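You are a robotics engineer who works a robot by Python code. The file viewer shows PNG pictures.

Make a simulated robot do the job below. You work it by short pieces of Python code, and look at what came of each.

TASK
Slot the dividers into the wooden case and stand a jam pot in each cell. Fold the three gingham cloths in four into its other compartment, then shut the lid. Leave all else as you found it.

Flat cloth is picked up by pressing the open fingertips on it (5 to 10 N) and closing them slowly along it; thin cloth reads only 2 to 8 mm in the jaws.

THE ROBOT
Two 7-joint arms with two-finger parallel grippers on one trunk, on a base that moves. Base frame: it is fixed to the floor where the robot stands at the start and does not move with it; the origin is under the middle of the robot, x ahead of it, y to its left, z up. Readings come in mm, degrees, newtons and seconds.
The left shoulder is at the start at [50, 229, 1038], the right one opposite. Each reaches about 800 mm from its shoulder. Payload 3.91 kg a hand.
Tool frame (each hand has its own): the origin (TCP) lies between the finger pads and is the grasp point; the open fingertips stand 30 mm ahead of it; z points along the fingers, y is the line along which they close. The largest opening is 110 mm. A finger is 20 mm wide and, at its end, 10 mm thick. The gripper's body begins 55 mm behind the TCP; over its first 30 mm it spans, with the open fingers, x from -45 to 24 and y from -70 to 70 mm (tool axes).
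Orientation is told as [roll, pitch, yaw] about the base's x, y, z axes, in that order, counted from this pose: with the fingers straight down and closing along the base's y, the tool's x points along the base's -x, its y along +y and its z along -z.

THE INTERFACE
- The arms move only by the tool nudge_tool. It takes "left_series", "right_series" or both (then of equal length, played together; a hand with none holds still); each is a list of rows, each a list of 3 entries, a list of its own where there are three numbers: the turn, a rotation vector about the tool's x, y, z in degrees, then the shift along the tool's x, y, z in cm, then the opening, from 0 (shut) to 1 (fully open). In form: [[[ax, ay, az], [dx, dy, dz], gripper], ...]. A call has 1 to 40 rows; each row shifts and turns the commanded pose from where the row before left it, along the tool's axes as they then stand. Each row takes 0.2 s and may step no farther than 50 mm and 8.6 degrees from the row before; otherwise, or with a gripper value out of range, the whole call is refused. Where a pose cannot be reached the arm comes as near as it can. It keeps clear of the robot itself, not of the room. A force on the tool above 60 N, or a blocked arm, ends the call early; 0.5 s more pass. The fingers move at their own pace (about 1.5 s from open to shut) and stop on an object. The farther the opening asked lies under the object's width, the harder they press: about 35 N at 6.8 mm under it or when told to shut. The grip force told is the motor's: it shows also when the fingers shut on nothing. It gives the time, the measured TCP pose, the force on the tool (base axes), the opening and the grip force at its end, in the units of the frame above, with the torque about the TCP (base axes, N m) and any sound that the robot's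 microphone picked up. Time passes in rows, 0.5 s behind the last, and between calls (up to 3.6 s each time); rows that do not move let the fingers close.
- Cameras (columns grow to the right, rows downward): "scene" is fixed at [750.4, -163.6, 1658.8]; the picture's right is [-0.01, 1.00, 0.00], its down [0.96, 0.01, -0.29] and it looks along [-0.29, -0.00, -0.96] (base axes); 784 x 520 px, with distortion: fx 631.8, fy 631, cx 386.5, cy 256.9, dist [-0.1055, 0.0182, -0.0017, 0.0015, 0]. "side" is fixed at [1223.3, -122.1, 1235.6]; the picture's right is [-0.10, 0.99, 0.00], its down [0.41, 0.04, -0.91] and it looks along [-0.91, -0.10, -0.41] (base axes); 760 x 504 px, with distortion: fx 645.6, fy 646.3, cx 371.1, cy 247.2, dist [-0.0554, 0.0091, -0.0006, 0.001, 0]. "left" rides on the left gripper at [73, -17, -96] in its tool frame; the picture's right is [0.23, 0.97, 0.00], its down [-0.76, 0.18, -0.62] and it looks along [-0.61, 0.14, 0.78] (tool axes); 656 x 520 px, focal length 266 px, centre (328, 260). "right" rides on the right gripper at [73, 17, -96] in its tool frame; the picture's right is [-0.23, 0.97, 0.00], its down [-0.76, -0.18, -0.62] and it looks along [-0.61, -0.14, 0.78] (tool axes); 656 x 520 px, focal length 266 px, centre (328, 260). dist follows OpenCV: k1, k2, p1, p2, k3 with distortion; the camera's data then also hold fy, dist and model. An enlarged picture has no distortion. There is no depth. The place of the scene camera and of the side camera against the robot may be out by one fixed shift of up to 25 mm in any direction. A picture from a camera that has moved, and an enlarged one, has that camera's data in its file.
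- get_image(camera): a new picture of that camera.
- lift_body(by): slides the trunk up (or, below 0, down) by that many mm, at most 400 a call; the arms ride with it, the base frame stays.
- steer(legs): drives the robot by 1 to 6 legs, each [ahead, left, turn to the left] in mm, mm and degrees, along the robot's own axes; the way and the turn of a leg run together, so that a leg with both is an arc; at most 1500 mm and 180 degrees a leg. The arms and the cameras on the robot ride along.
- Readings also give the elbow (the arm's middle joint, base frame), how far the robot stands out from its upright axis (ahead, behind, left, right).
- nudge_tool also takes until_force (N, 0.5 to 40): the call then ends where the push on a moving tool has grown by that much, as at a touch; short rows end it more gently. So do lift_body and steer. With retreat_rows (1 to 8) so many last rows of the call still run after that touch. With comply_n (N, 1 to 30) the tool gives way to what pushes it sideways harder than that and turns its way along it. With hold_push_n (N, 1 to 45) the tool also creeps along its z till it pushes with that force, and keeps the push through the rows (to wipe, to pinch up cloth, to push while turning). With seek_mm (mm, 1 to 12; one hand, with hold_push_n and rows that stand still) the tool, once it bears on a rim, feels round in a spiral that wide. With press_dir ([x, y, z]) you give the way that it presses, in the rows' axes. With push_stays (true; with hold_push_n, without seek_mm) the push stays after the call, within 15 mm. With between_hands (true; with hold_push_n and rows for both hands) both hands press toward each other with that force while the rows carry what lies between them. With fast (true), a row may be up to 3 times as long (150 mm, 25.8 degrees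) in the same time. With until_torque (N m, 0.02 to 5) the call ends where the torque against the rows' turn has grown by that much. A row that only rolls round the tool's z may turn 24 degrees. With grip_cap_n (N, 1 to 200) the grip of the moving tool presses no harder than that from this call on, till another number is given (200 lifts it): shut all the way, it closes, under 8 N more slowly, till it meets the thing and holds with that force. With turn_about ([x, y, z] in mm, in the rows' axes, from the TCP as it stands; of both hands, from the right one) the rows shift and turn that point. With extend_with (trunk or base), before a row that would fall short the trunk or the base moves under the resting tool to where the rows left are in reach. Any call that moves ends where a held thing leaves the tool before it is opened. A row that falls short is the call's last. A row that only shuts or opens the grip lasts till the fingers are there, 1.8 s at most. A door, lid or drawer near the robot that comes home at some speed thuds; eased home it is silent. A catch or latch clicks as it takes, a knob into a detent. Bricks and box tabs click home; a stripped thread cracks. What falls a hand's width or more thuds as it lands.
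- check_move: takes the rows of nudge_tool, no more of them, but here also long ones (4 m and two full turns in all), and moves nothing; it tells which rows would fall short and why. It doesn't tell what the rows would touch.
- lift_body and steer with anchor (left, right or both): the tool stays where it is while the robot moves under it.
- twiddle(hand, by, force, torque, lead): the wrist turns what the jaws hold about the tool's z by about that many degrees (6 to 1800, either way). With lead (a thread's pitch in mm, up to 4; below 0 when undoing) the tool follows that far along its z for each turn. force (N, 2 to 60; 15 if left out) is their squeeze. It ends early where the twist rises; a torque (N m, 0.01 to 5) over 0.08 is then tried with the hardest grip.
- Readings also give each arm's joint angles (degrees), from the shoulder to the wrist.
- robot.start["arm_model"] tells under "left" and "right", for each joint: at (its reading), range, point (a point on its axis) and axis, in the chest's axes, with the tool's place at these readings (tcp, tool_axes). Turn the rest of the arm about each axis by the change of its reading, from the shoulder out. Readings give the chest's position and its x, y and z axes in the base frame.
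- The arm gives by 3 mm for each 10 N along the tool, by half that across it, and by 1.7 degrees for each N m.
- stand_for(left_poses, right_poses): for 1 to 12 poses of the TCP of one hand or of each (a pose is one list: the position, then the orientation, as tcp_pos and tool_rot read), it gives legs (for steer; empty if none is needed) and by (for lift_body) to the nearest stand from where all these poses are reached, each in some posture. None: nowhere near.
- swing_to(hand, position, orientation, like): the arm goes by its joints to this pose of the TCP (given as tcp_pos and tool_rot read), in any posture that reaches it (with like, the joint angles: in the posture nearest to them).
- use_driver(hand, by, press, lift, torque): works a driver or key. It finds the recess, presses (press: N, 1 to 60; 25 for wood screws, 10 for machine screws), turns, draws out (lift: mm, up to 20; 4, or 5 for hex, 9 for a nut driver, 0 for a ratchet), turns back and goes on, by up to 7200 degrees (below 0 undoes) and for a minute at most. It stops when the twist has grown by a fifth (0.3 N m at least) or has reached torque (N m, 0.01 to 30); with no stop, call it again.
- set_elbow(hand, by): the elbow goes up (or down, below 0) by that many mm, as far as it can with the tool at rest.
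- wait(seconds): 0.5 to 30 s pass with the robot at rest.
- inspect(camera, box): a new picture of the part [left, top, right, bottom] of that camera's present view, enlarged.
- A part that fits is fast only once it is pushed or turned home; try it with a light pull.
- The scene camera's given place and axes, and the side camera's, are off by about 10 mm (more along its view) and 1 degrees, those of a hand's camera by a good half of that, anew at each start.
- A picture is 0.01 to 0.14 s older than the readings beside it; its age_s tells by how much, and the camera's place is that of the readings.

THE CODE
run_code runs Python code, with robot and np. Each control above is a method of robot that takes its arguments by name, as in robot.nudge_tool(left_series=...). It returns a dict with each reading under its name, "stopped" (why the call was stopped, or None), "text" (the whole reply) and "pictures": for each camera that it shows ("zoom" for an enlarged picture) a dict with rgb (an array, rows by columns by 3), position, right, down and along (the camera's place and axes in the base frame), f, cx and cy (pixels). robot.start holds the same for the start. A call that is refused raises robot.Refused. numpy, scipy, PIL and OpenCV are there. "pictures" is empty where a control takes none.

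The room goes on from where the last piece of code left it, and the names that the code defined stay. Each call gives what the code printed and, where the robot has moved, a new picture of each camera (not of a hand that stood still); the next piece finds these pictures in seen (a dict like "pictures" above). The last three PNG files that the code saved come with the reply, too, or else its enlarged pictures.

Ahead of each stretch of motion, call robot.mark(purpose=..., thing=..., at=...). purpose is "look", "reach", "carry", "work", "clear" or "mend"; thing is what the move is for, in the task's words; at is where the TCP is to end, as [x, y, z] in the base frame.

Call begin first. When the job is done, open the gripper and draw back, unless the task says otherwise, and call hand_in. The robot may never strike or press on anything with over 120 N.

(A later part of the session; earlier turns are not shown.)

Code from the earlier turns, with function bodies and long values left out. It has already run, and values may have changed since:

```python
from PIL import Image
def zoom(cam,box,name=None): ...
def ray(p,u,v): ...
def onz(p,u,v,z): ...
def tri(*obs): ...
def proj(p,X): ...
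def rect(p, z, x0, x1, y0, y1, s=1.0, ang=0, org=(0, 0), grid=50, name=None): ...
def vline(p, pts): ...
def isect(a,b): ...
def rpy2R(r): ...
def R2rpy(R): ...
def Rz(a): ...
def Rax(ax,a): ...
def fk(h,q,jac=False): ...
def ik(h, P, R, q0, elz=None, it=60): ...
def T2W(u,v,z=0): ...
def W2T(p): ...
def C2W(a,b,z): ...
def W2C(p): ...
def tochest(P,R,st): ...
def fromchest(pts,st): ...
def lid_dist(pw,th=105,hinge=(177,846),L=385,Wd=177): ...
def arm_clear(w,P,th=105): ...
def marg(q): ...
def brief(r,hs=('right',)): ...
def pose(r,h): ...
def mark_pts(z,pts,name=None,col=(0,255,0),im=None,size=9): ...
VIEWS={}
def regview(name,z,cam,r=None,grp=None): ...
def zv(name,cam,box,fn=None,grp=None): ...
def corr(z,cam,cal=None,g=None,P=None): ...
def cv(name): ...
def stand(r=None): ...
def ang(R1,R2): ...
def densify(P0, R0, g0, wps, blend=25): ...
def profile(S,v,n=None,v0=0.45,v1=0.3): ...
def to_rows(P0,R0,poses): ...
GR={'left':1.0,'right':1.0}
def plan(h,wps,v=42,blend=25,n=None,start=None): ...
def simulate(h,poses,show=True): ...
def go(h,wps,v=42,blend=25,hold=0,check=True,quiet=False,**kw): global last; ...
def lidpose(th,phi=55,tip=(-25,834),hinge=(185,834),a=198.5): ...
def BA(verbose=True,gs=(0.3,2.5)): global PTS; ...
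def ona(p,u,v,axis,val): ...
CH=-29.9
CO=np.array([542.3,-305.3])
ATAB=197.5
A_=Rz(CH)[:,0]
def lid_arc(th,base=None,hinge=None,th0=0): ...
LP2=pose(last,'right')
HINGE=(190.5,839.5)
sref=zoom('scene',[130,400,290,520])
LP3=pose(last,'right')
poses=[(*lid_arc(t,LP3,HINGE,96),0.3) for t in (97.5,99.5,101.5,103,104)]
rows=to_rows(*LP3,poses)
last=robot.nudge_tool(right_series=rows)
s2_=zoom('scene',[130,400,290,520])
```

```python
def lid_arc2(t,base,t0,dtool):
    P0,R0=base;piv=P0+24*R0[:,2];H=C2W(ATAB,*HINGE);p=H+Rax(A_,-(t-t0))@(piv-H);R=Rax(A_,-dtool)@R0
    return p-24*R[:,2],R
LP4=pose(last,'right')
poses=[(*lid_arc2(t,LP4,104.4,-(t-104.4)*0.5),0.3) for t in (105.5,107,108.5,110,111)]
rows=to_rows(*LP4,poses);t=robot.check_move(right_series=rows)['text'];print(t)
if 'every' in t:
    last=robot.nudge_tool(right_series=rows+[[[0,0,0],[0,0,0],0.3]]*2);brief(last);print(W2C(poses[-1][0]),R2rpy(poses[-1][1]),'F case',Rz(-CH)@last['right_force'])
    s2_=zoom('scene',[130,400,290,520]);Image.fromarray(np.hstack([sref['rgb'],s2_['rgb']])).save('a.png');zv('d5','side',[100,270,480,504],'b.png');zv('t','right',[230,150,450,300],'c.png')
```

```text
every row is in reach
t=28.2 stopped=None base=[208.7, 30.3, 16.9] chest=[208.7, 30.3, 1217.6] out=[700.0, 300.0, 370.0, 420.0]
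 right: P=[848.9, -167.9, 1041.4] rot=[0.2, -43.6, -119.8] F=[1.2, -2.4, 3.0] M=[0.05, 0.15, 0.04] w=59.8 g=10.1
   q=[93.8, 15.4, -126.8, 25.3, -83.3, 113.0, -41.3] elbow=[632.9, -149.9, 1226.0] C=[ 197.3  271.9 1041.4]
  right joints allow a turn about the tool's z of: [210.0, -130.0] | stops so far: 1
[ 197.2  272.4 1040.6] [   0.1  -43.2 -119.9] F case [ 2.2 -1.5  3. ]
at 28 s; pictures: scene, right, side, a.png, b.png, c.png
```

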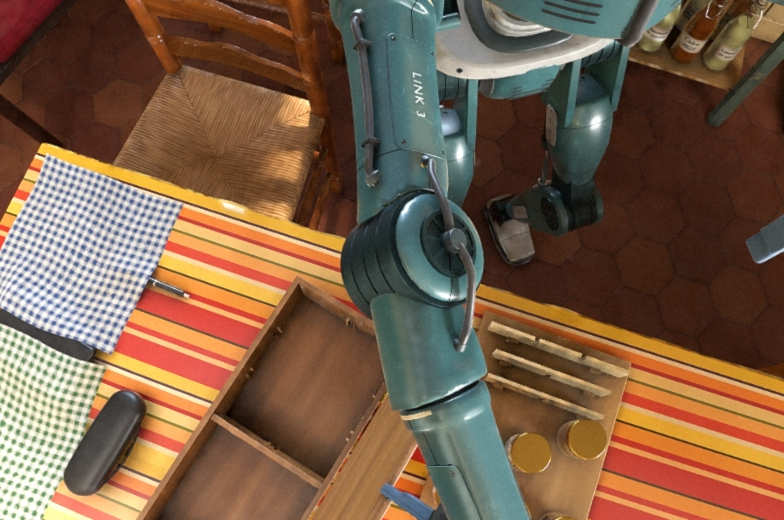

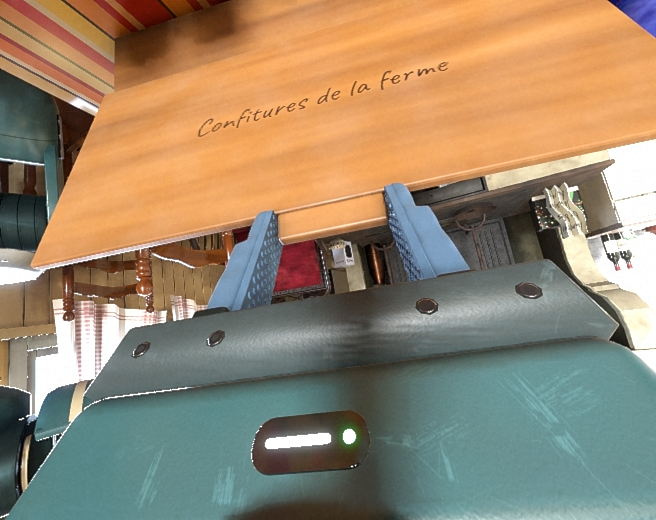

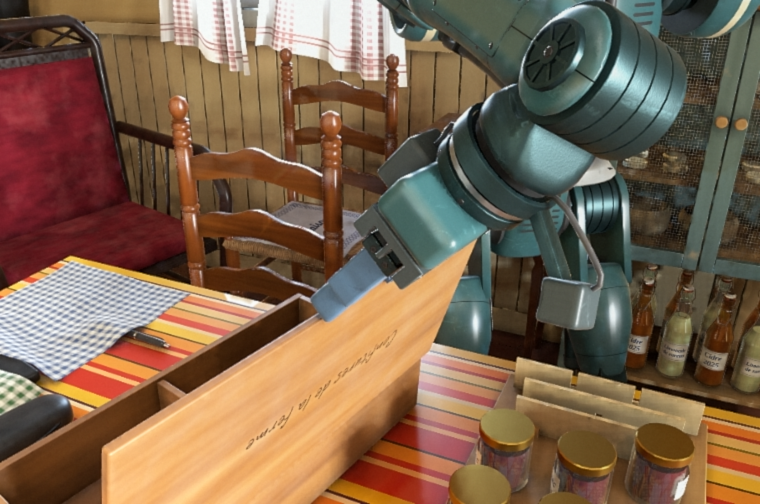

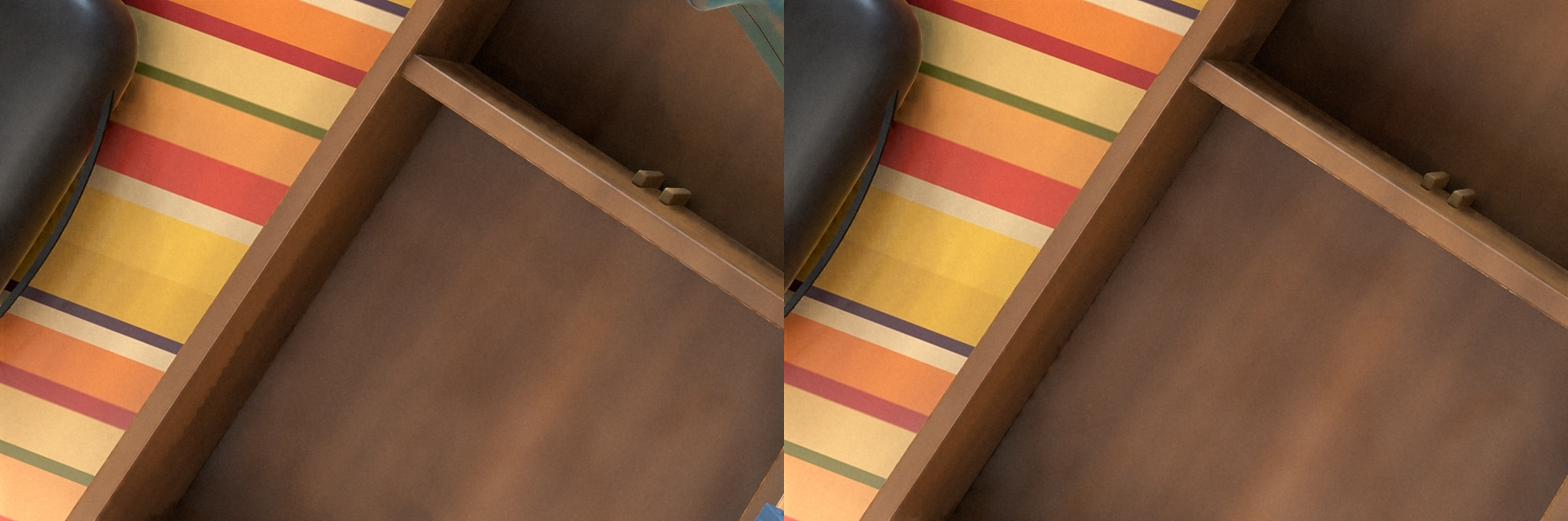

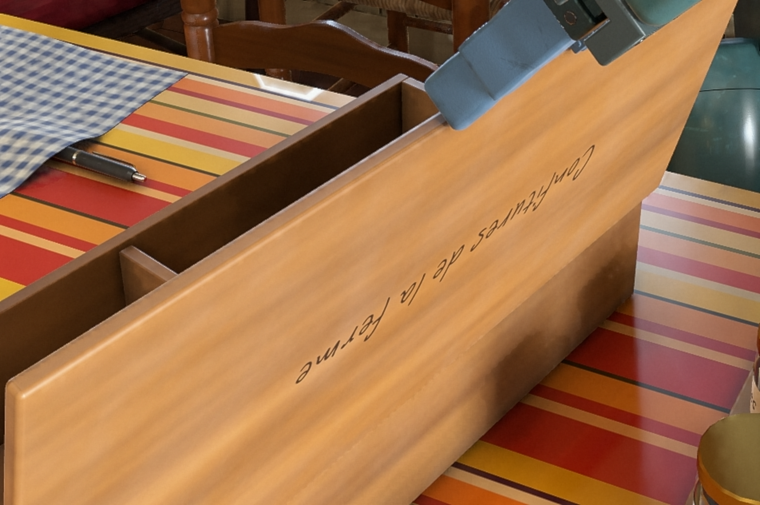

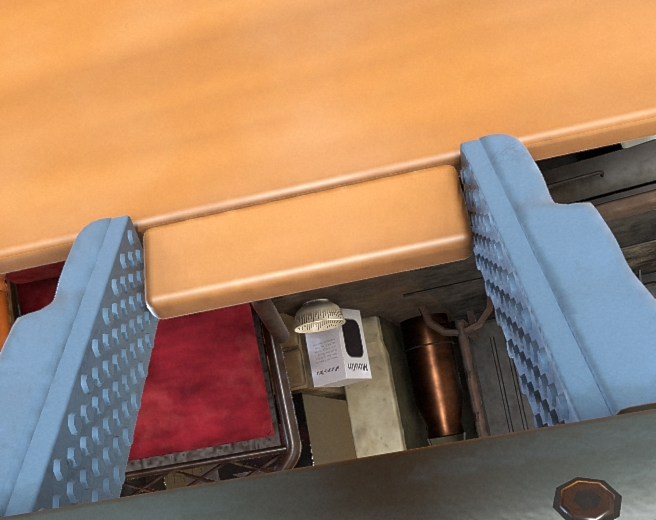

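```python
LP5=pose(last,'right')
robot.mark(purpose='clear',thing='the lid of the wooden case',at=[780,-120,1090])
poses=[(*lid_arc2(t,LP5,111,0),0.3) for t in (110,109,108.3)]
rows=to_rows(*LP5,poses)+[[[0,0,0],[0,0,0],0.66]]
last=robot.nudge_tool(right_series=rows);GR['right']=0.66;brief(last)
s2_=zoom('scene',[130,400,290,520]);Image.fromarray(np.hstack([sref['rgb'],s2_['rgb']])).save('a.png');zv('t','right',[230,150,450,300],'c.png');
LID_OPEN_POSE=pose(last,'right')
```

```text
t=29.4 stopped=None base=[208.7, 30.3, 16.9] chest=[208.8, 30.6, 1217.6] out=[700.0, 300.0, 370.0, 430.0]
 right: P=[844.7, -175.3, 1042.4] rot=[0.0, -43.1, -119.7] F=[-0.2, 0.2, -0.1] M=[-0.02, -0.02, 0.02] w=72.8 g=0.2
   q=[95.7, 18.7, -126.4, 31.6, -82.9, 112.4, -38.4] elbow=[633.1, -168.0, 1235.0] C=[ 197.3  263.4 1042.4]
  right joints allow a turn about the tool's z of: [210.0, -130.0] | stops so far: 1
at 29 s; pictures: scene, right, side, a.png, c.png
```

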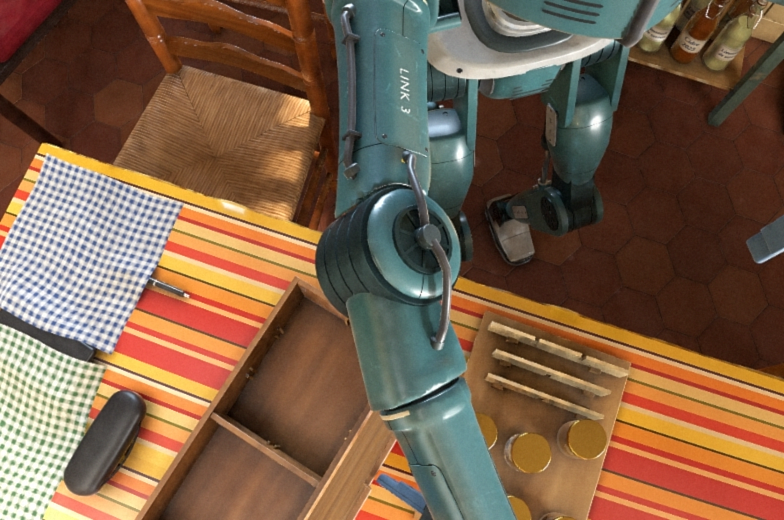

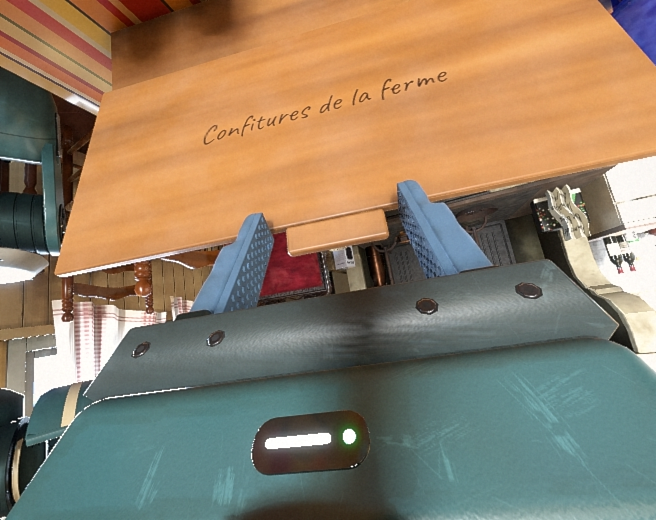

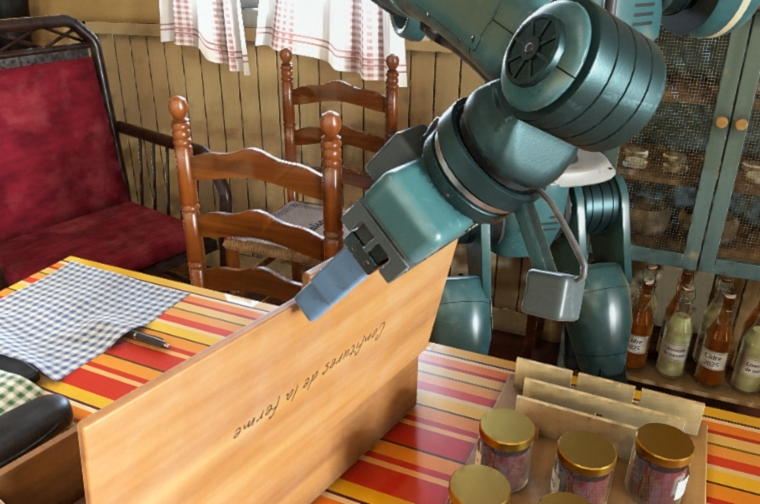

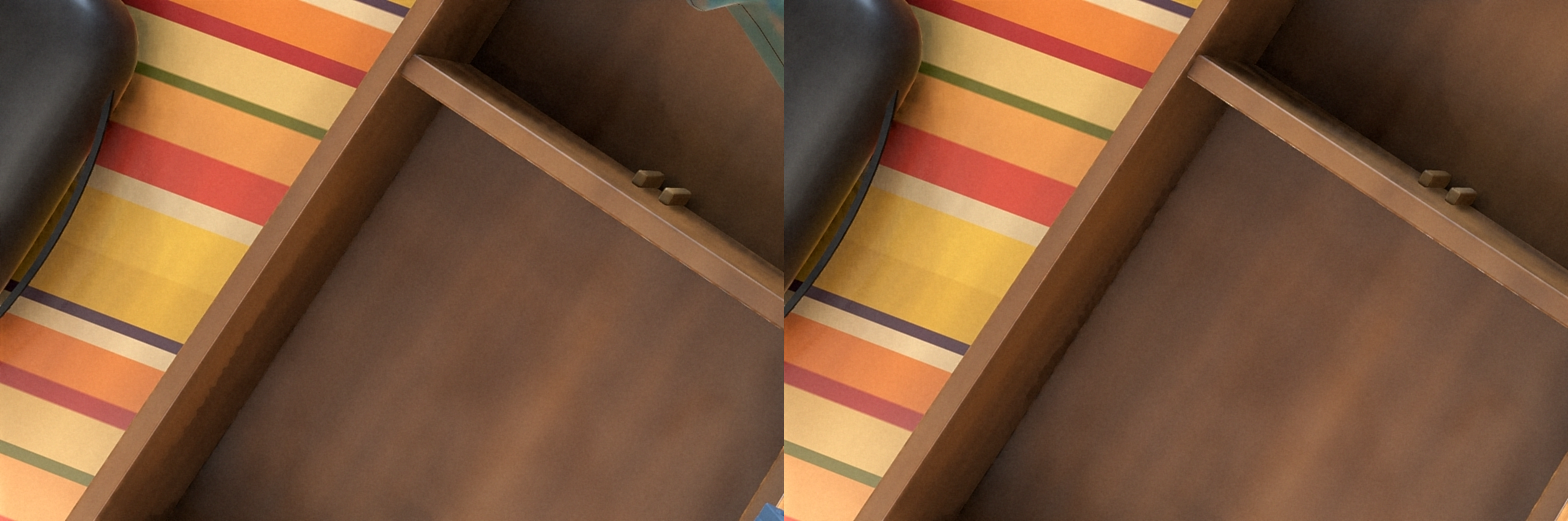

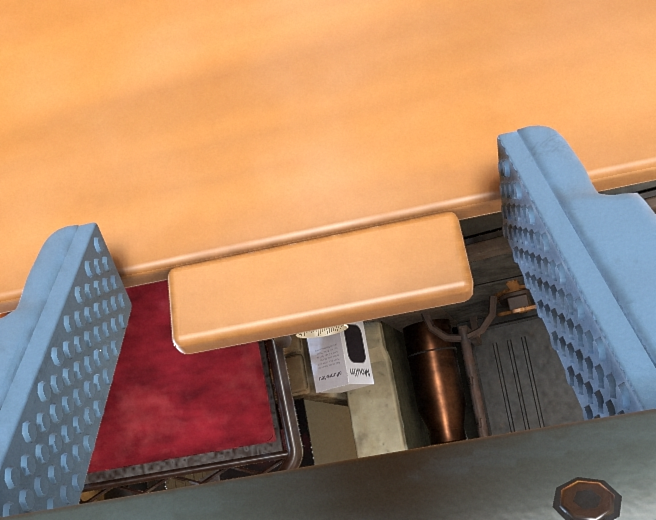

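```python
DIV={}
for n,o in {'L0':dict(a=(123,106),b=(179,150),l2a=(301,77),r2c=(305,88)),'L1':dict(a=(655,298),b=(621,263),r2c=(573,250)),
            'A0':dict(a=(141,211),b=(196,197),l2a=(289,155),r2c=(285,168)),'A1':dict(a=(582,372),b=(575,296),l2a=(483,373),r2c=(512,292)),
            'B0':dict(a=(110,300),b=(179,237),l2a=(257,200),r2c=(251,226)),'B1':dict(a=(556,465),l2a=(451,405),r2c=(471,345))}.items():
    DIV[n],e_=tri(*[(cv(v),*uv) for v,uv in o.items()]);print(n,DIV[n],e_)
for n in 'LAB':
    d_=DIV[n+'1']-DIV[n+'0'];print(n,np.linalg.norm(d_),np.degrees(np.arctan2(d_[1],d_[0])),(DIV[n+'1']+DIV[n+'0'])/2)
c_=(DIV['L0']+DIV['L1'])/2;d_=DIV['L1']-DIV['L0'];yawL=np.degrees(np.arctan2(d_[1],d_[0]))-180
Rd=rpy2R([0,0,yawL]);P,R=pose(last,'right')
R1=Rax(A_,8)@R
wps=[(P+C2W(0,14,24)-C2W(0,0,0),R1,0.66),(C2W(60,330,1030),rpy2R([0,-15,-114]),0.45),(c_+[0,0,95],Rd,0.25),(c_+[0,0,55],Rd,0.23)]
rows,poses=plan('right',wps,v=40,blend=40);o=simulate('right',poses)
print(len(rows),[int(arm_clear(x[3],None)) for x in o],robot.check_move(right_series=rows)['text'])
```

```text
L0 [592.1 -25.4 799.5] [1.3, 2.4, 3.0, 2.6]
L1 [661.1 163.4 802.8] [1.1, 0.1, 1.1]
A0 [631.1 -22.  799. ] [1.5, 3.1, 2.6, 5.5]
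A1 [687.  135.1 803.3] [0.4, 0.1, 0.8, 0.5]
B0 [663.3 -33.7 798.9] [1.6, 3.6, 2.9, 5.8]
B1 [719.9 123.5 802.5] [0.3, 0.9, 0.8]
L 201.00509551996961 69.92231835806356 [626.6  69.  801.1]
A 166.79898289971408 70.39946053893846 [659.1  56.5 801.1]
B 167.09836746184934 70.21437104725078 [691.6  44.9 800.7]
sim end q [  87.6   23.4 -119.4   99.5  -97.9   60.6   25.8] max err 0.0 0.0 elbow [ 632.6 -191.7 1195.8]
14 [160, 177, 181, 182, 179, 172, 159, 143, 127, 113, 102, 89, 75, 68] every row is in reach
at 29 s; pictures: scene, side
```

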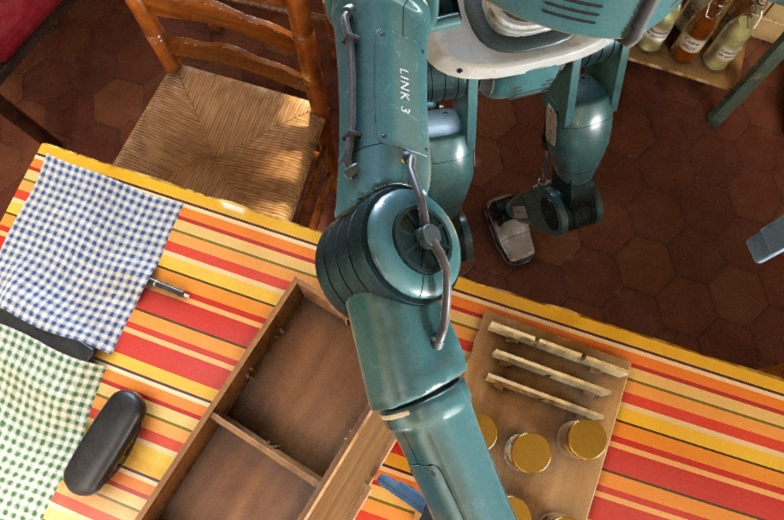

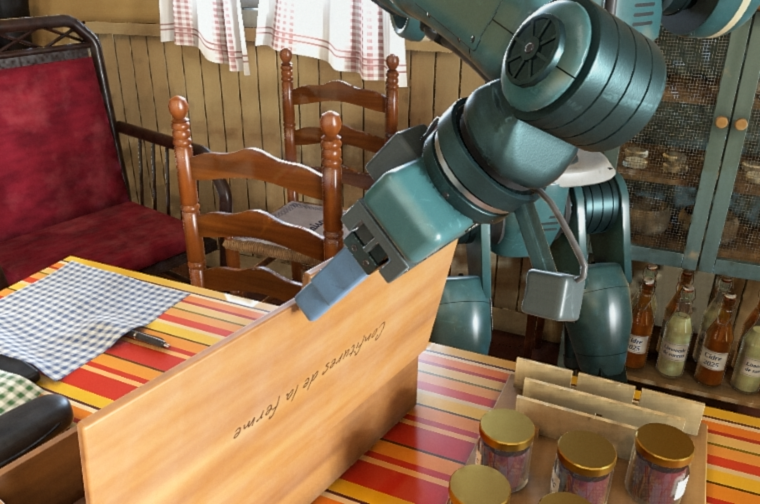

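```python
robot.mark(purpose='reach',thing='the long divider',at=[float(x) for x in c_+[0,0,12]])
wps[0]=(P+C2W(0,20,28)-C2W(0,0,0),Rax(A_,10)@R,0.7)
go('right',wps,v=40,blend=40)
zv('r6a','right',[220,60,460,300],'a.png');zv('s6a','scene',[200,270,420,500],'b.png');zv('d6a','side',[500,280,720,450],'c.png');POSE6=pose(last,'right');W6=last['right_grip_width']
```

```text
t=32.7 stopped=None base=[208.7, 30.3, 16.9] chest=[208.9, 30.4, 1217.8] out=[500.0, 300.0, 370.0, 400.0]
 right: P=[628.2, 70.0, 854.2] rot=[0.2, 0.0, -110.5] F=[-0.1, -0.2, 0.1] M=[0.03, -0.02, -0.01] w=35.0 g=0.0
   q=[87.4, 22.9, -119.5, 98.8, -98.0, 60.5, 26.0] elbow=[632.0, -190.0, 1195.2] C=[-112.6  368.2  854.2]
  right joints allow a turn about the tool's z of: [150.0, -190.0] | stops so far: 1
at 33 s; pictures: scene, right, side, a.png, b.png, c.png
```

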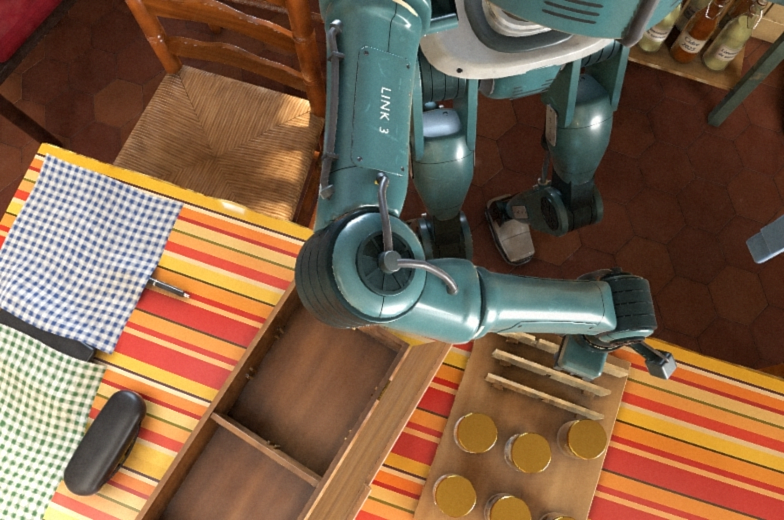

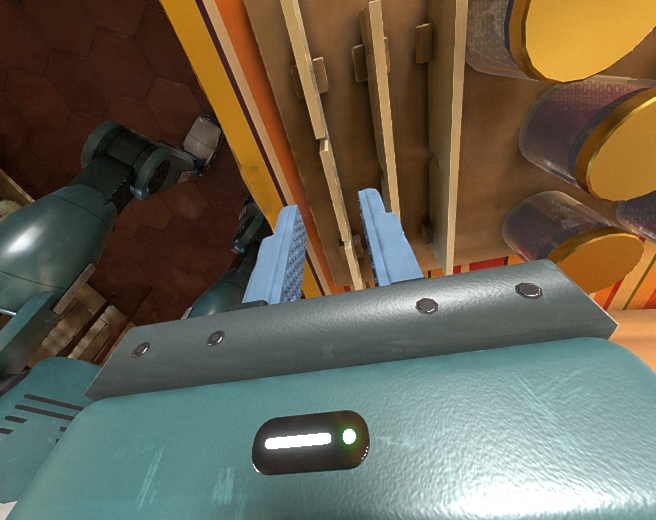

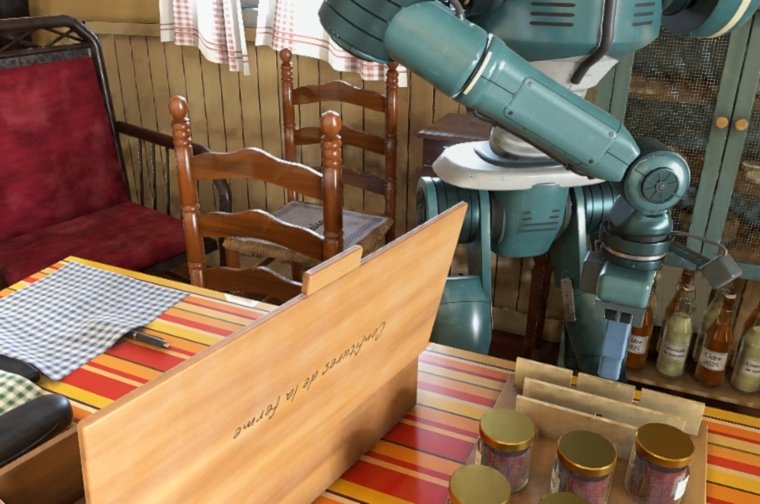

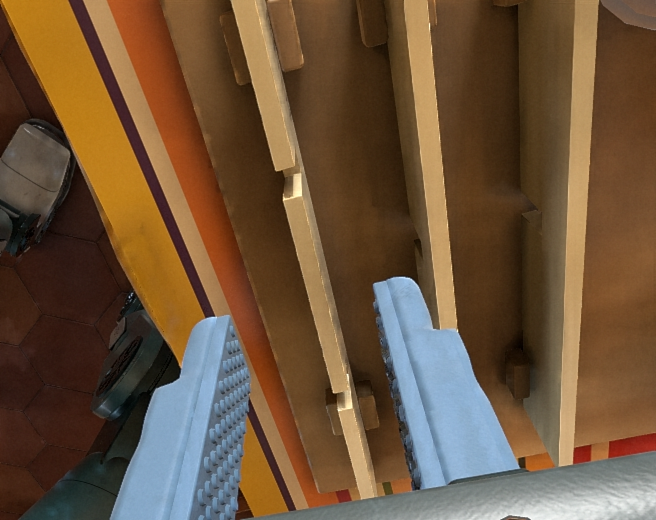

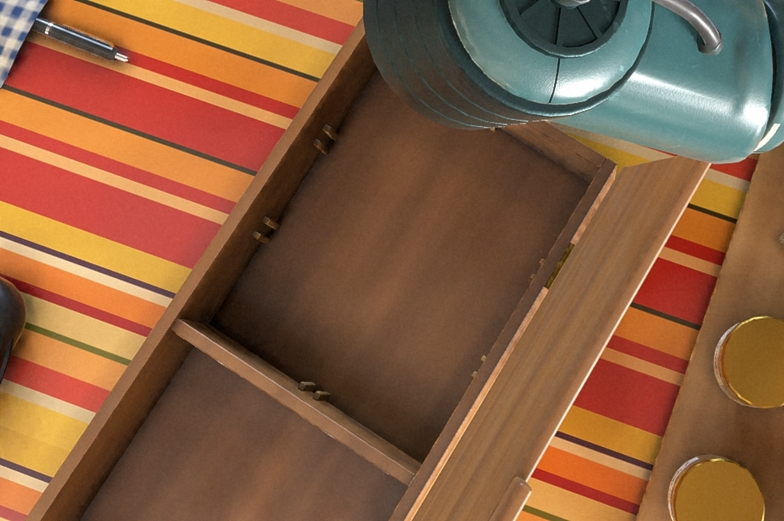

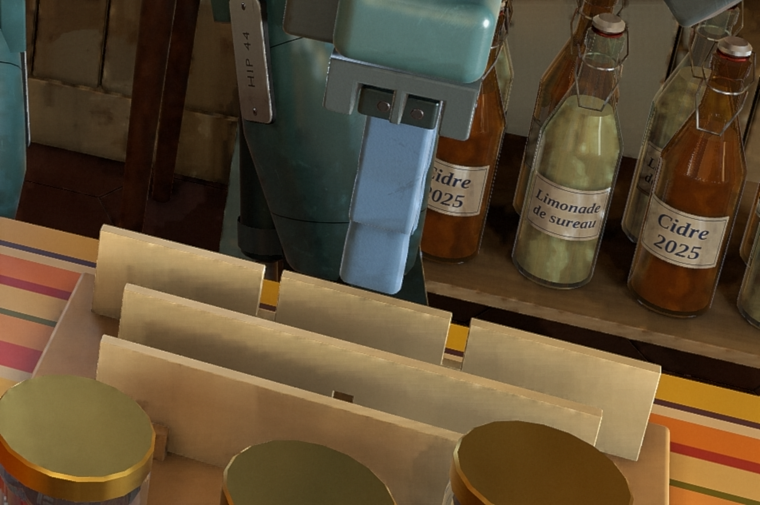

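```python
def in_tool(name,uv,z,P=None,R=None):
    v=VIEWS[name];c=corr(v['z'],v['cam']);X=onz(c,*uv,z);return v['R'].T@(X-v['P']),X
for z in (799,801,803):
    print(z,[in_tool('r6a',uv,z)[0] for uv in [(233,0),(265,0),(276,171),(295,166),(284,203),(302,198),(334,392),(346,389),(337,410),(352,407),(360,497),(377,495)]])
zv('s6b','scene',[235,310,355,400],'a.png');zv('s6c','scene',[205,400,335,495],'b.png');zv('s6d','scene',[310,335,430,470],'c.png');
```

```text
799 [array([70.1, -0.4, 55.2]), array([68.5,  6.3, 55.2]), array([34.3, -0.1, 55.2]), array([34.3,  4.9, 55.2]), array([26.2,  0. , 55.2]), array([26.3,  4.9, 55.2]), array([-35.8,   1.5,  55.2]), array([-35.5,   5.5,  55.2]), array([-43.2,   1.1,  55.2]), array([-43.1,   6.2,  55.2]), array([-85.2,   1.9,  55.2]), array([-85.7,   8.4,  55.2])]
801 [array([70.1, -0.2, 53.2]), array([68.6,  6.4, 53.2]), array([34.7,  0.1, 53.2]), array([34.8,  5. , 53.2]), array([26.7,  0.2, 53.2]), array([26.9,  5. , 53.2]), array([-34.4,   1.6,  53.2]), array([-34.2,   5.6,  53.2]), array([-41.7,   1.2,  53.2]), array([-41.7,   6.3,  53.2]), array([-83.2,   2.1,  53.2]), array([-83.7,   8.5,  53.2])]
803 [array([70.1, -0.1, 51.2]), array([68.6,  6.5, 51.2]), array([35.2,  0.3, 51.2]), array([35.2,  5.2, 51.2]), array([27.3,  0.4, 51.2]), array([27.4,  5.1, 51.2]), array([-33.1,   1.8,  51.2]), array([-32.8,   5.7,  51.2]), array([-40.3,   1.4,  51.2]), array([-40.2,   6.4,  51.2]), array([-81.3,   2.2,  51.2]), array([-81.7,   8.5,  51.2])]
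at 33 s; pictures: a.png, b.png, c.png
```

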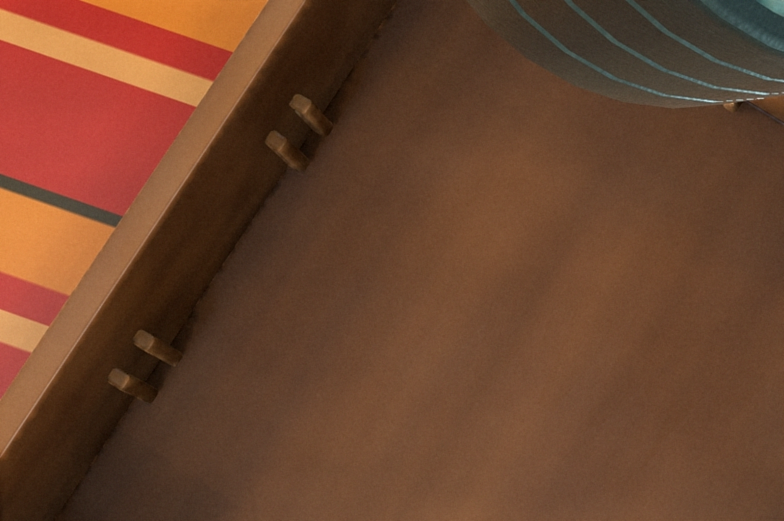

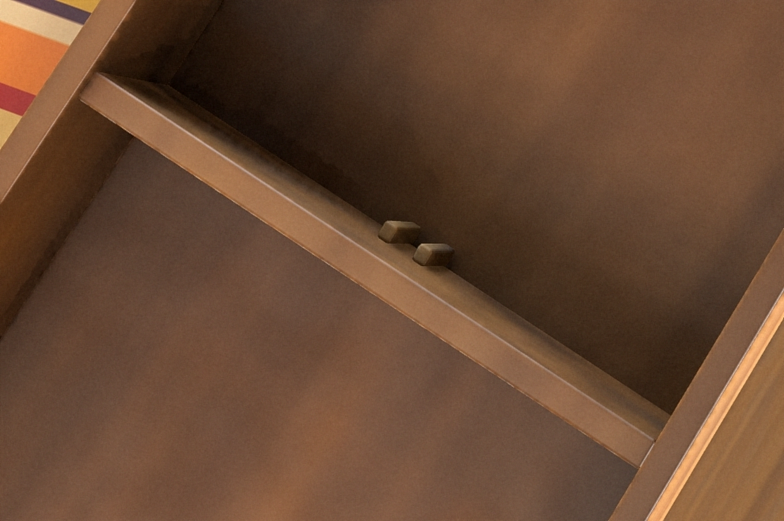

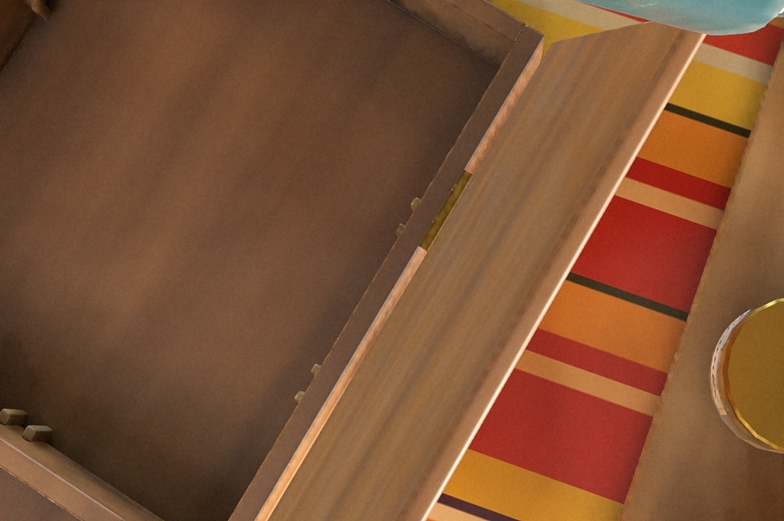

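```python
def tool_plane(name,uv,axis,val):
    v=VIEWS[name];c=corr(v['z'],v['cam']);o,d=ray(c,*uv);o=v['R'].T@(o-v['P']);d=v['R'].T@d;return o+d*(val-o[axis])/d[axis]
print(tool_plane('r6a',(231,317),2,30),tool_plane('r6a',(373,285),2,30),tool_plane('r6a',(251,377),2,30))
print(tool_plane('r3a',(56,335),2,30),tool_plane('r3a',(539,231),2,30))
print(tool_plane('rf1',(402,91),2,30),tool_plane('rf2',(174,73),2,30))
zv('r6b','right',[270,170,390,290],'a.png');
```

```text
[  9.4 -17.4  30. ] [ 9.8 18.5 30. ] [ -8.8 -17.5  30. ]
[  9.7 -43.7  30. ] [ 9.6 44.6 30. ]
[  9.  -55.3  30. ] [ 9.1 54.7 30. ]
at 33 s; pictures: a.png
```

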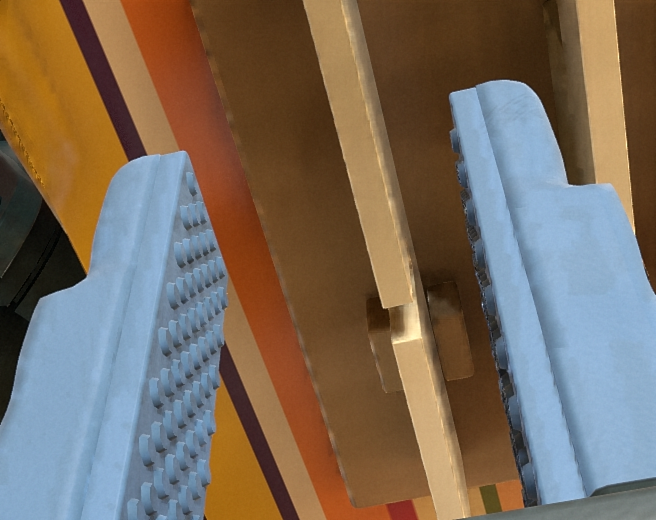

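```python
P,R=pose(last,'right')
Rn=R@Rax([0,0,1],-0.9);Rn=rpy2R([0,0,R2rpy(Rn)[2]])
Pn=P+R@[-4.2,2.7,0]
robot.mark(purpose='reach',thing='the long divider',at=[float(Pn[0]),float(Pn[1]),814.0])
go('right',[(np.r_[Pn[:2],838],Rn,0.2),(np.r_[Pn[:2],814],Rn,0.17)],v=13,blend=8,quiet=True)
last=robot.nudge_tool(right_series=[[[0,0,0],[0,0,0],0.0]],grip_cap_n=22);GR['right']=0.0;brief(last)
zv('r7a','right',[230,0,430,300],'a.png');zv('d7a','side',[500,280,720,450],'c.png');
```

```text
t=35.5 stopped=None base=[208.7, 30.3, 16.9] chest=[208.9, 30.5, 1217.7] out=[500.0, 300.0, 370.0, 400.0]
 right: P=[629.8, 64.6, 814.5] rot=[0.2, 0.0, -109.2] F=[0.1, -0.2, 0.3] M=[-0.01, 0.04, -0.01] w=4.2 g=34.9
   q=[82.8, 21.9, -121.2, 94.6, -101.3, 57.2, 23.9] elbow=[629.9, -186.0, 1171.0] C=[-108.5  364.3  814.5]
  right joints allow a turn about the tool's z of: [150.0, -190.0] | stops so far: 1
at 36 s; pictures: scene, right, side, a.png, c.png
```

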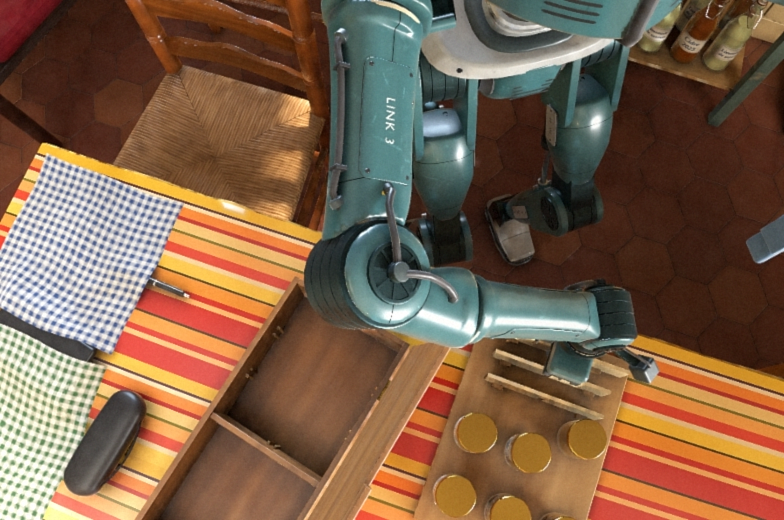

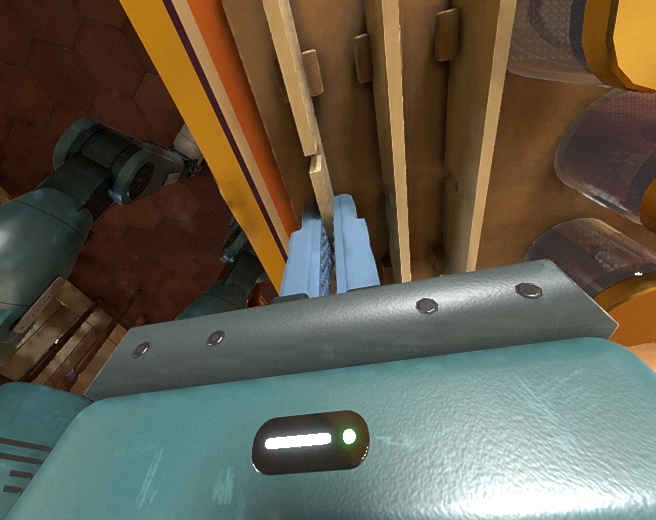

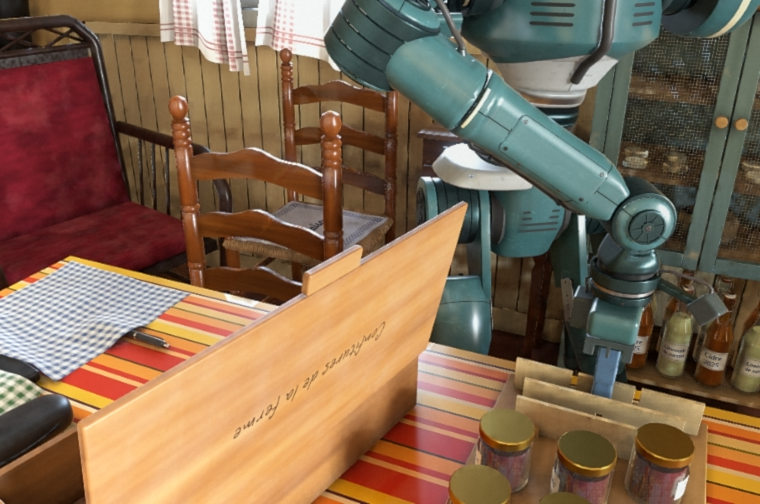

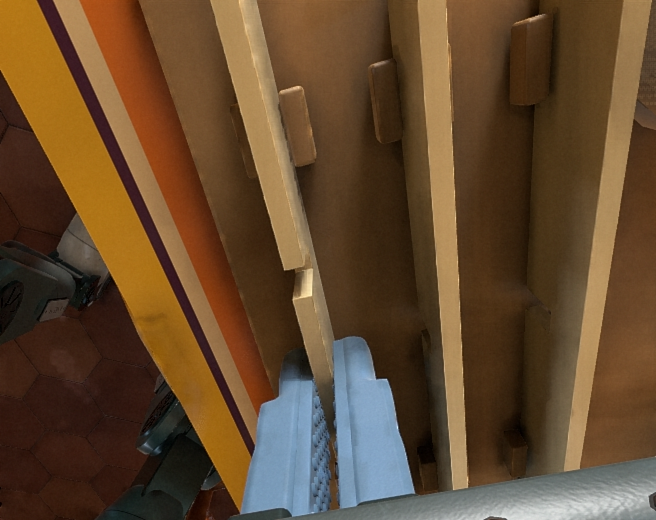

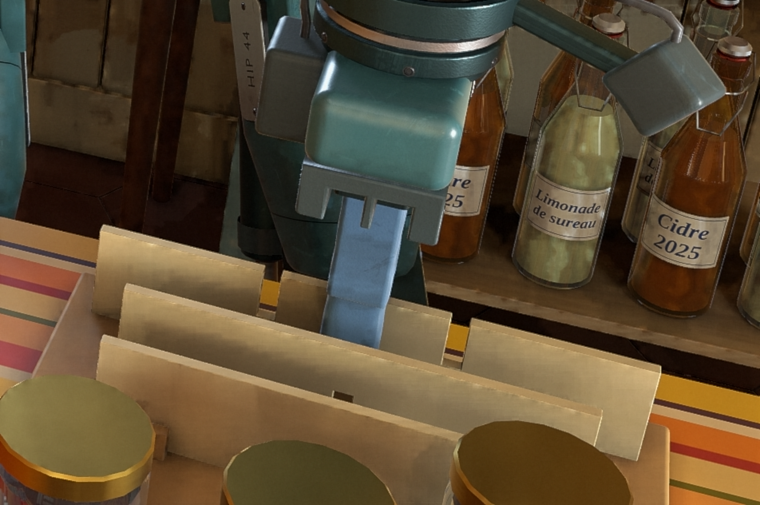

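```python
def cvraw(n): v=VIEWS[n];return corr(v['z'],v['cam'])
P7,R7=pose(last,'right')
for a6,a7 in [((276,171),(285,270)),((295,166),(304,267)),((284,203),(293,299)),((302,198),(312,295))]:
    X,e_=tri((cvraw('r6a'),*a6),(cvraw('r7a'),*a7));print(X,R7.T@(X-P7),e_)
for z in (801,): print([in_tool('r7a',uv,z)[0] for uv in [(211,0),(243,0),(285,270),(304,267),(293,299),(312,295)]])
zr=838
c=cv('s6c');print('partition',[W2C(onz(c,*uv,zr)) for uv in [(80,97),(96,71),(640,467),(655,441)]])
c=cv('s6d');print('back wall',[W2C(onz(c,*uv,zr)) for uv in [(526,24),(543,35),(514,42),(229,519),(255,519),(490,0)]])
c=cv('s6b');print('front wall',[W2C(onz(c,*uv,zr)) for uv in [(270,0),(304,0),(0,400),(0,457)]])
c=cv('s6a');print('front wall',[W2C(onz(c,*uv,zr)) for uv in [(362,18),(28,519),(50,519)]])
c=cv('s6c');print('far rails',[ona(c,*uv,0,207) for uv in [(389,231),(423,254)]],'foot',[ona(c,*uv,0,204) for uv in [(418,227),(451,250)]])
c=cv('s6b');print('front rails',[ona(c,*uv,1,16) for uv in [(299,102),(274,138),(143,338),(117,376)]],'foot',[ona(c,*uv,1,18) for uv in [(329,131),(304,166),(180,360),(154,396)]])
zv('s7a','scene',[270,270,390,360],'a.png');
```

```text
[642.1 103.8 809.5] [41.  -1.3  5. ] [0.3, 0.3]
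[647.5 103.8 817.3] [42.8  3.8 -2.8] [0.2, 0.2]
[638.   94.9 801.2] [31.3 -2.3 13.3] [0.1, 0.1]
[642.8  93.7 802.8] [31.8  2.7 11.7] [0.1, 0.1]
[array([86.7, -2.2, 13.5]), array([85.5,  3.4, 13.5]), array([38.5, -2.3, 13.5]), array([38.1,  2.4, 13.5]), array([31.2, -2.3, 13.5]), array([31.1,  2.6, 13.5])]
partition [array([210.9,  14.4, 838. ]), array([203.8,  14.1, 838. ]), array([211.3, 179.5, 838. ]), array([204.5, 179.4, 838. ])]
back wall [array([ -6.1, 179.9, 838. ]), array([ -5.8, 187. , 838. ]), array([  1.5, 179.5, 838. ]), array([186.2, 179.6, 838. ]), array([181.7, 187. , 838. ]), array([ -6.8, 164.8, 838. ])]
front wall [array([ 49.4,   5.7, 838. ]), array([ 45.2,  12.6, 838. ]), array([159. ,   5.1, 838. ]), array([169.5,  12.6, 838. ])]
front wall [array([ -2.3,   5.9, 838. ]), array([336.6,   6.2, 838. ]), array([330.2,  16.8, 838. ])]
far rails [array([207. ,  81.7, 740. ]), array([207. ,  93.2, 741.8])] foot [array([204. ,  84.5, 718.2]), array([204. ,  96.3, 721.9])]
front rails [array([ 63.8,  16. , 800.8]), array([ 74.4,  16. , 801.9]), array([130.9,  16. , 801. ]), array([141.6,  16. , 801.8])] foot [array([ 63.8,  18. , 765.9]), array([ 74.6,  18. , 767.7]), array([131.1,  18. , 764.8]), array([141.8,  18. , 766.9])]
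at 36 s; pictures: a.png
```

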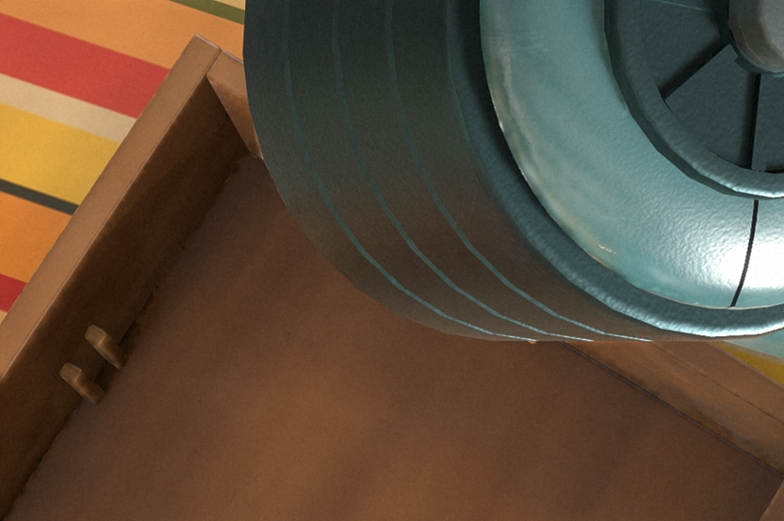

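```python
LID=dict(h=(188,838),th=105,a0=-7,a1=389)
def box_pts(lo,hi,n=5):
    g=np.meshgrid(*[np.linspace(l,h,max(2,min(n*3,int((h-l)/15)+2))) for l,h in zip(lo,hi)]);return np.stack([x.ravel() for x in g],1)
def hand_pts(w,h='right'):
    s=1 if h=='right' else -1;yy=max(62,w/2+16)
    return np.vstack([box_pts((-26,-yy,-105),(26,yy,-55)),box_pts((-47,-25,-125),(-24,25,-60)),box_pts((-42,-42,-200),(42,42,-105)),box_pts((60,17*s-20,-130),(105,17*s+20,-85)),
        box_pts((-10,w/2,-55),(10,w/2+15,5)),box_pts((-10,-w/2-15,-55),(10,-w/2,5)),box_pts((-9,w/2,5),(9,w/2+10,30)),box_pts((-9,-w/2-10,5),(9,-w/2,30))])
def toC(X): return np.c_[(X[:,:2]-CO)@Rz(CH)[:2,:2],X[:,2]]
def dbox(p,lo,hi):
    d=np.maximum(np.maximum(np.array(lo)-p,p-np.array(hi)),0);ins=np.minimum(p-np.array(lo),np.array(hi)-p).min(1)
    return np.where(ins>0,-ins,np.linalg.norm(d,axis=1))
def lid_d(X):
    p=toC(X);t=np.radians(LID['th']);u=np.array([-np.cos(t),np.sin(t)]);n=np.array([np.sin(t),np.cos(t)]);r=p[:,1:]-LID['h'];q=np.c_[p[:,0],r@u,r@n]
    return np.minimum(dbox(q,(LID['a0'],0,0),(LID['a1'],184,8)),dbox(q,(160,0,0),(223,203,8)))
def walls_d(X):
    p=toC(X);return np.min([dbox(p,lo,hi) for lo,hi in [((-6,5.5,760),(388,12.8,838)),((-6,179.5,760),(388,187,838)),((-6,5.5,760),(1.5,187,838)),((204,5.5,760),(211,187,838)),((381,5.5,760),(388,187,838))]],0)
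def clear_report(h,poses,held=None,w=None):
    o=simulate(h,poses,False);a=[];b=[];c=[];d=[]
    for (p,r,g),x in zip(poses,o):
        X=p+hand_pts(w if w is not None else g*110,h)@r.T;a.append(int(min(lid_d(X).min(),999)));b.append(int(walls_d(X).min()))
        W_=x[3];c.append(int(min(lid_d(np.array([W_[3]+(W_[5]-W_[3])*t for t in np.linspace(0,1,15)])).min()-45,999)))
        if held is not None: Y=p+held@r.T;d.append(int(min(lid_d(Y).min(),walls_d(Y).min())))
    print('hand-lid',a,'\nhand-walls',b,'\narm-lid',c,'\nheld',d,'\nq',o[-1][0],'err',round(max(x[1] for x in o),1))
HL=box_pts((-100,-2.5,13.5),(102,2.5,52),9)
Rin=rpy2R([0,0,CH]);P,R=pose(last,'right')
wps=[(P+[0,0,75],R,0),(C2W(-115,230,915),rpy2R([0,0,-85]),0),(C2W(-70,110,915),rpy2R([0,0,-45]),0),(C2W(70,96,912),Rin,0),(C2W(103.8,96.2,898),Rin,0)]
rows,poses=plan('right',wps,v=40,blend=45);clear_report('right',poses,HL,5);print(len(rows),robot.check_move(right_series=rows)['text'])
```

```text
hand-lid [102, 101, 90, 69, 52, 42, 38, 33, 32, 37, 46, 54, 56, 54, 57, 61, 59, 58] 
hand-walls [161, 173, 177, 157, 134, 116, 104, 94, 87, 81, 76, 66, 51, 45, 49, 73, 78, 76] 
arm-lid [48, 68, 82, 84, 85, 89, 91, 91, 93, 99, 107, 113, 114, 113, 116, 117, 114, 112] 
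held [108, 103, 89, 70, 59, 55, 45, 33, 26, 25, 25, 24, 24, 23, 22, 20, 12, 8] 
q [ 115.7   79.  -143.9  107.6  -94.3   61.2 -105.8] err 0.0
18 every row is in reach
at 36 s; pictures: scene, side
```

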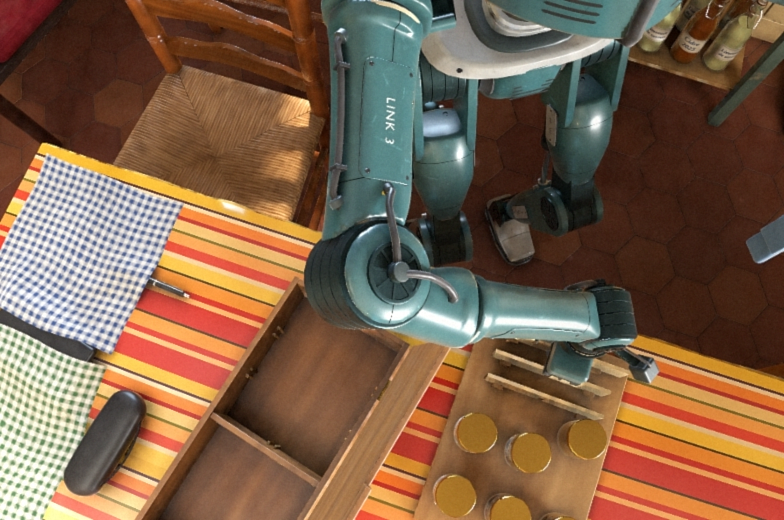

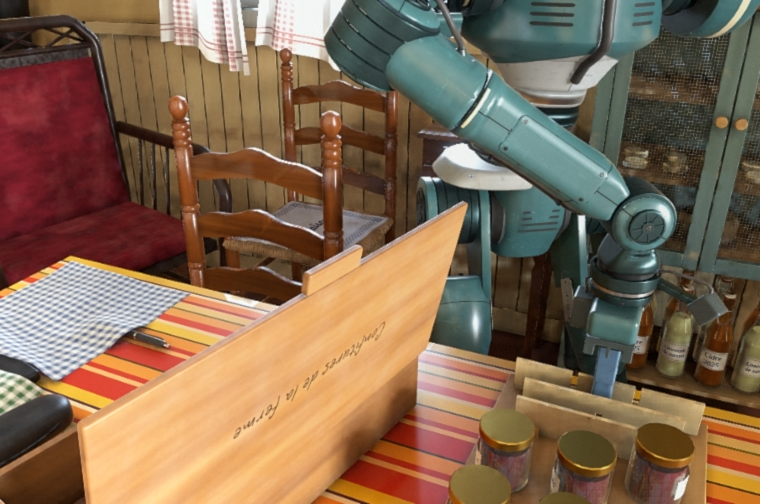

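```python
robot.mark(purpose='carry',thing='the long divider',at=[float(x) for x in C2W(103.8,96.2,818)])
go('right',wps,v=38,blend=45)
zv('r8a','right',[150,0,520,320],'a.png');zv('s8a','scene',[200,270,420,500],'b.png');zv('d8a','side',[130,200,430,420],'c.png');
```

```text
t=39.5 stopped=None base=[208.7, 30.3, 16.9] chest=[209.0, 30.5, 1217.5] out=[460.0, 300.0, 370.0, 600.0]
 right: P=[679.3, -273.4, 898.2] rot=[-0.3, 0.0, -30.2] F=[0.1, 0.0, 0.1] M=[-0.01, 0.03, 0.0] w=4.2 g=21.7
   q=[93.3, 82.1, -118.2, 107.7, -97.7, 66.4, -105.8] elbow=[469.1, -448.0, 1212.1] C=[102.9  95.9 898.2]
  right joints allow a turn about the tool's z of: [270.0, -60.0] | stops so far: 1
at 40 s; pictures: scene, right, side, a.png, b.png, c.png
```

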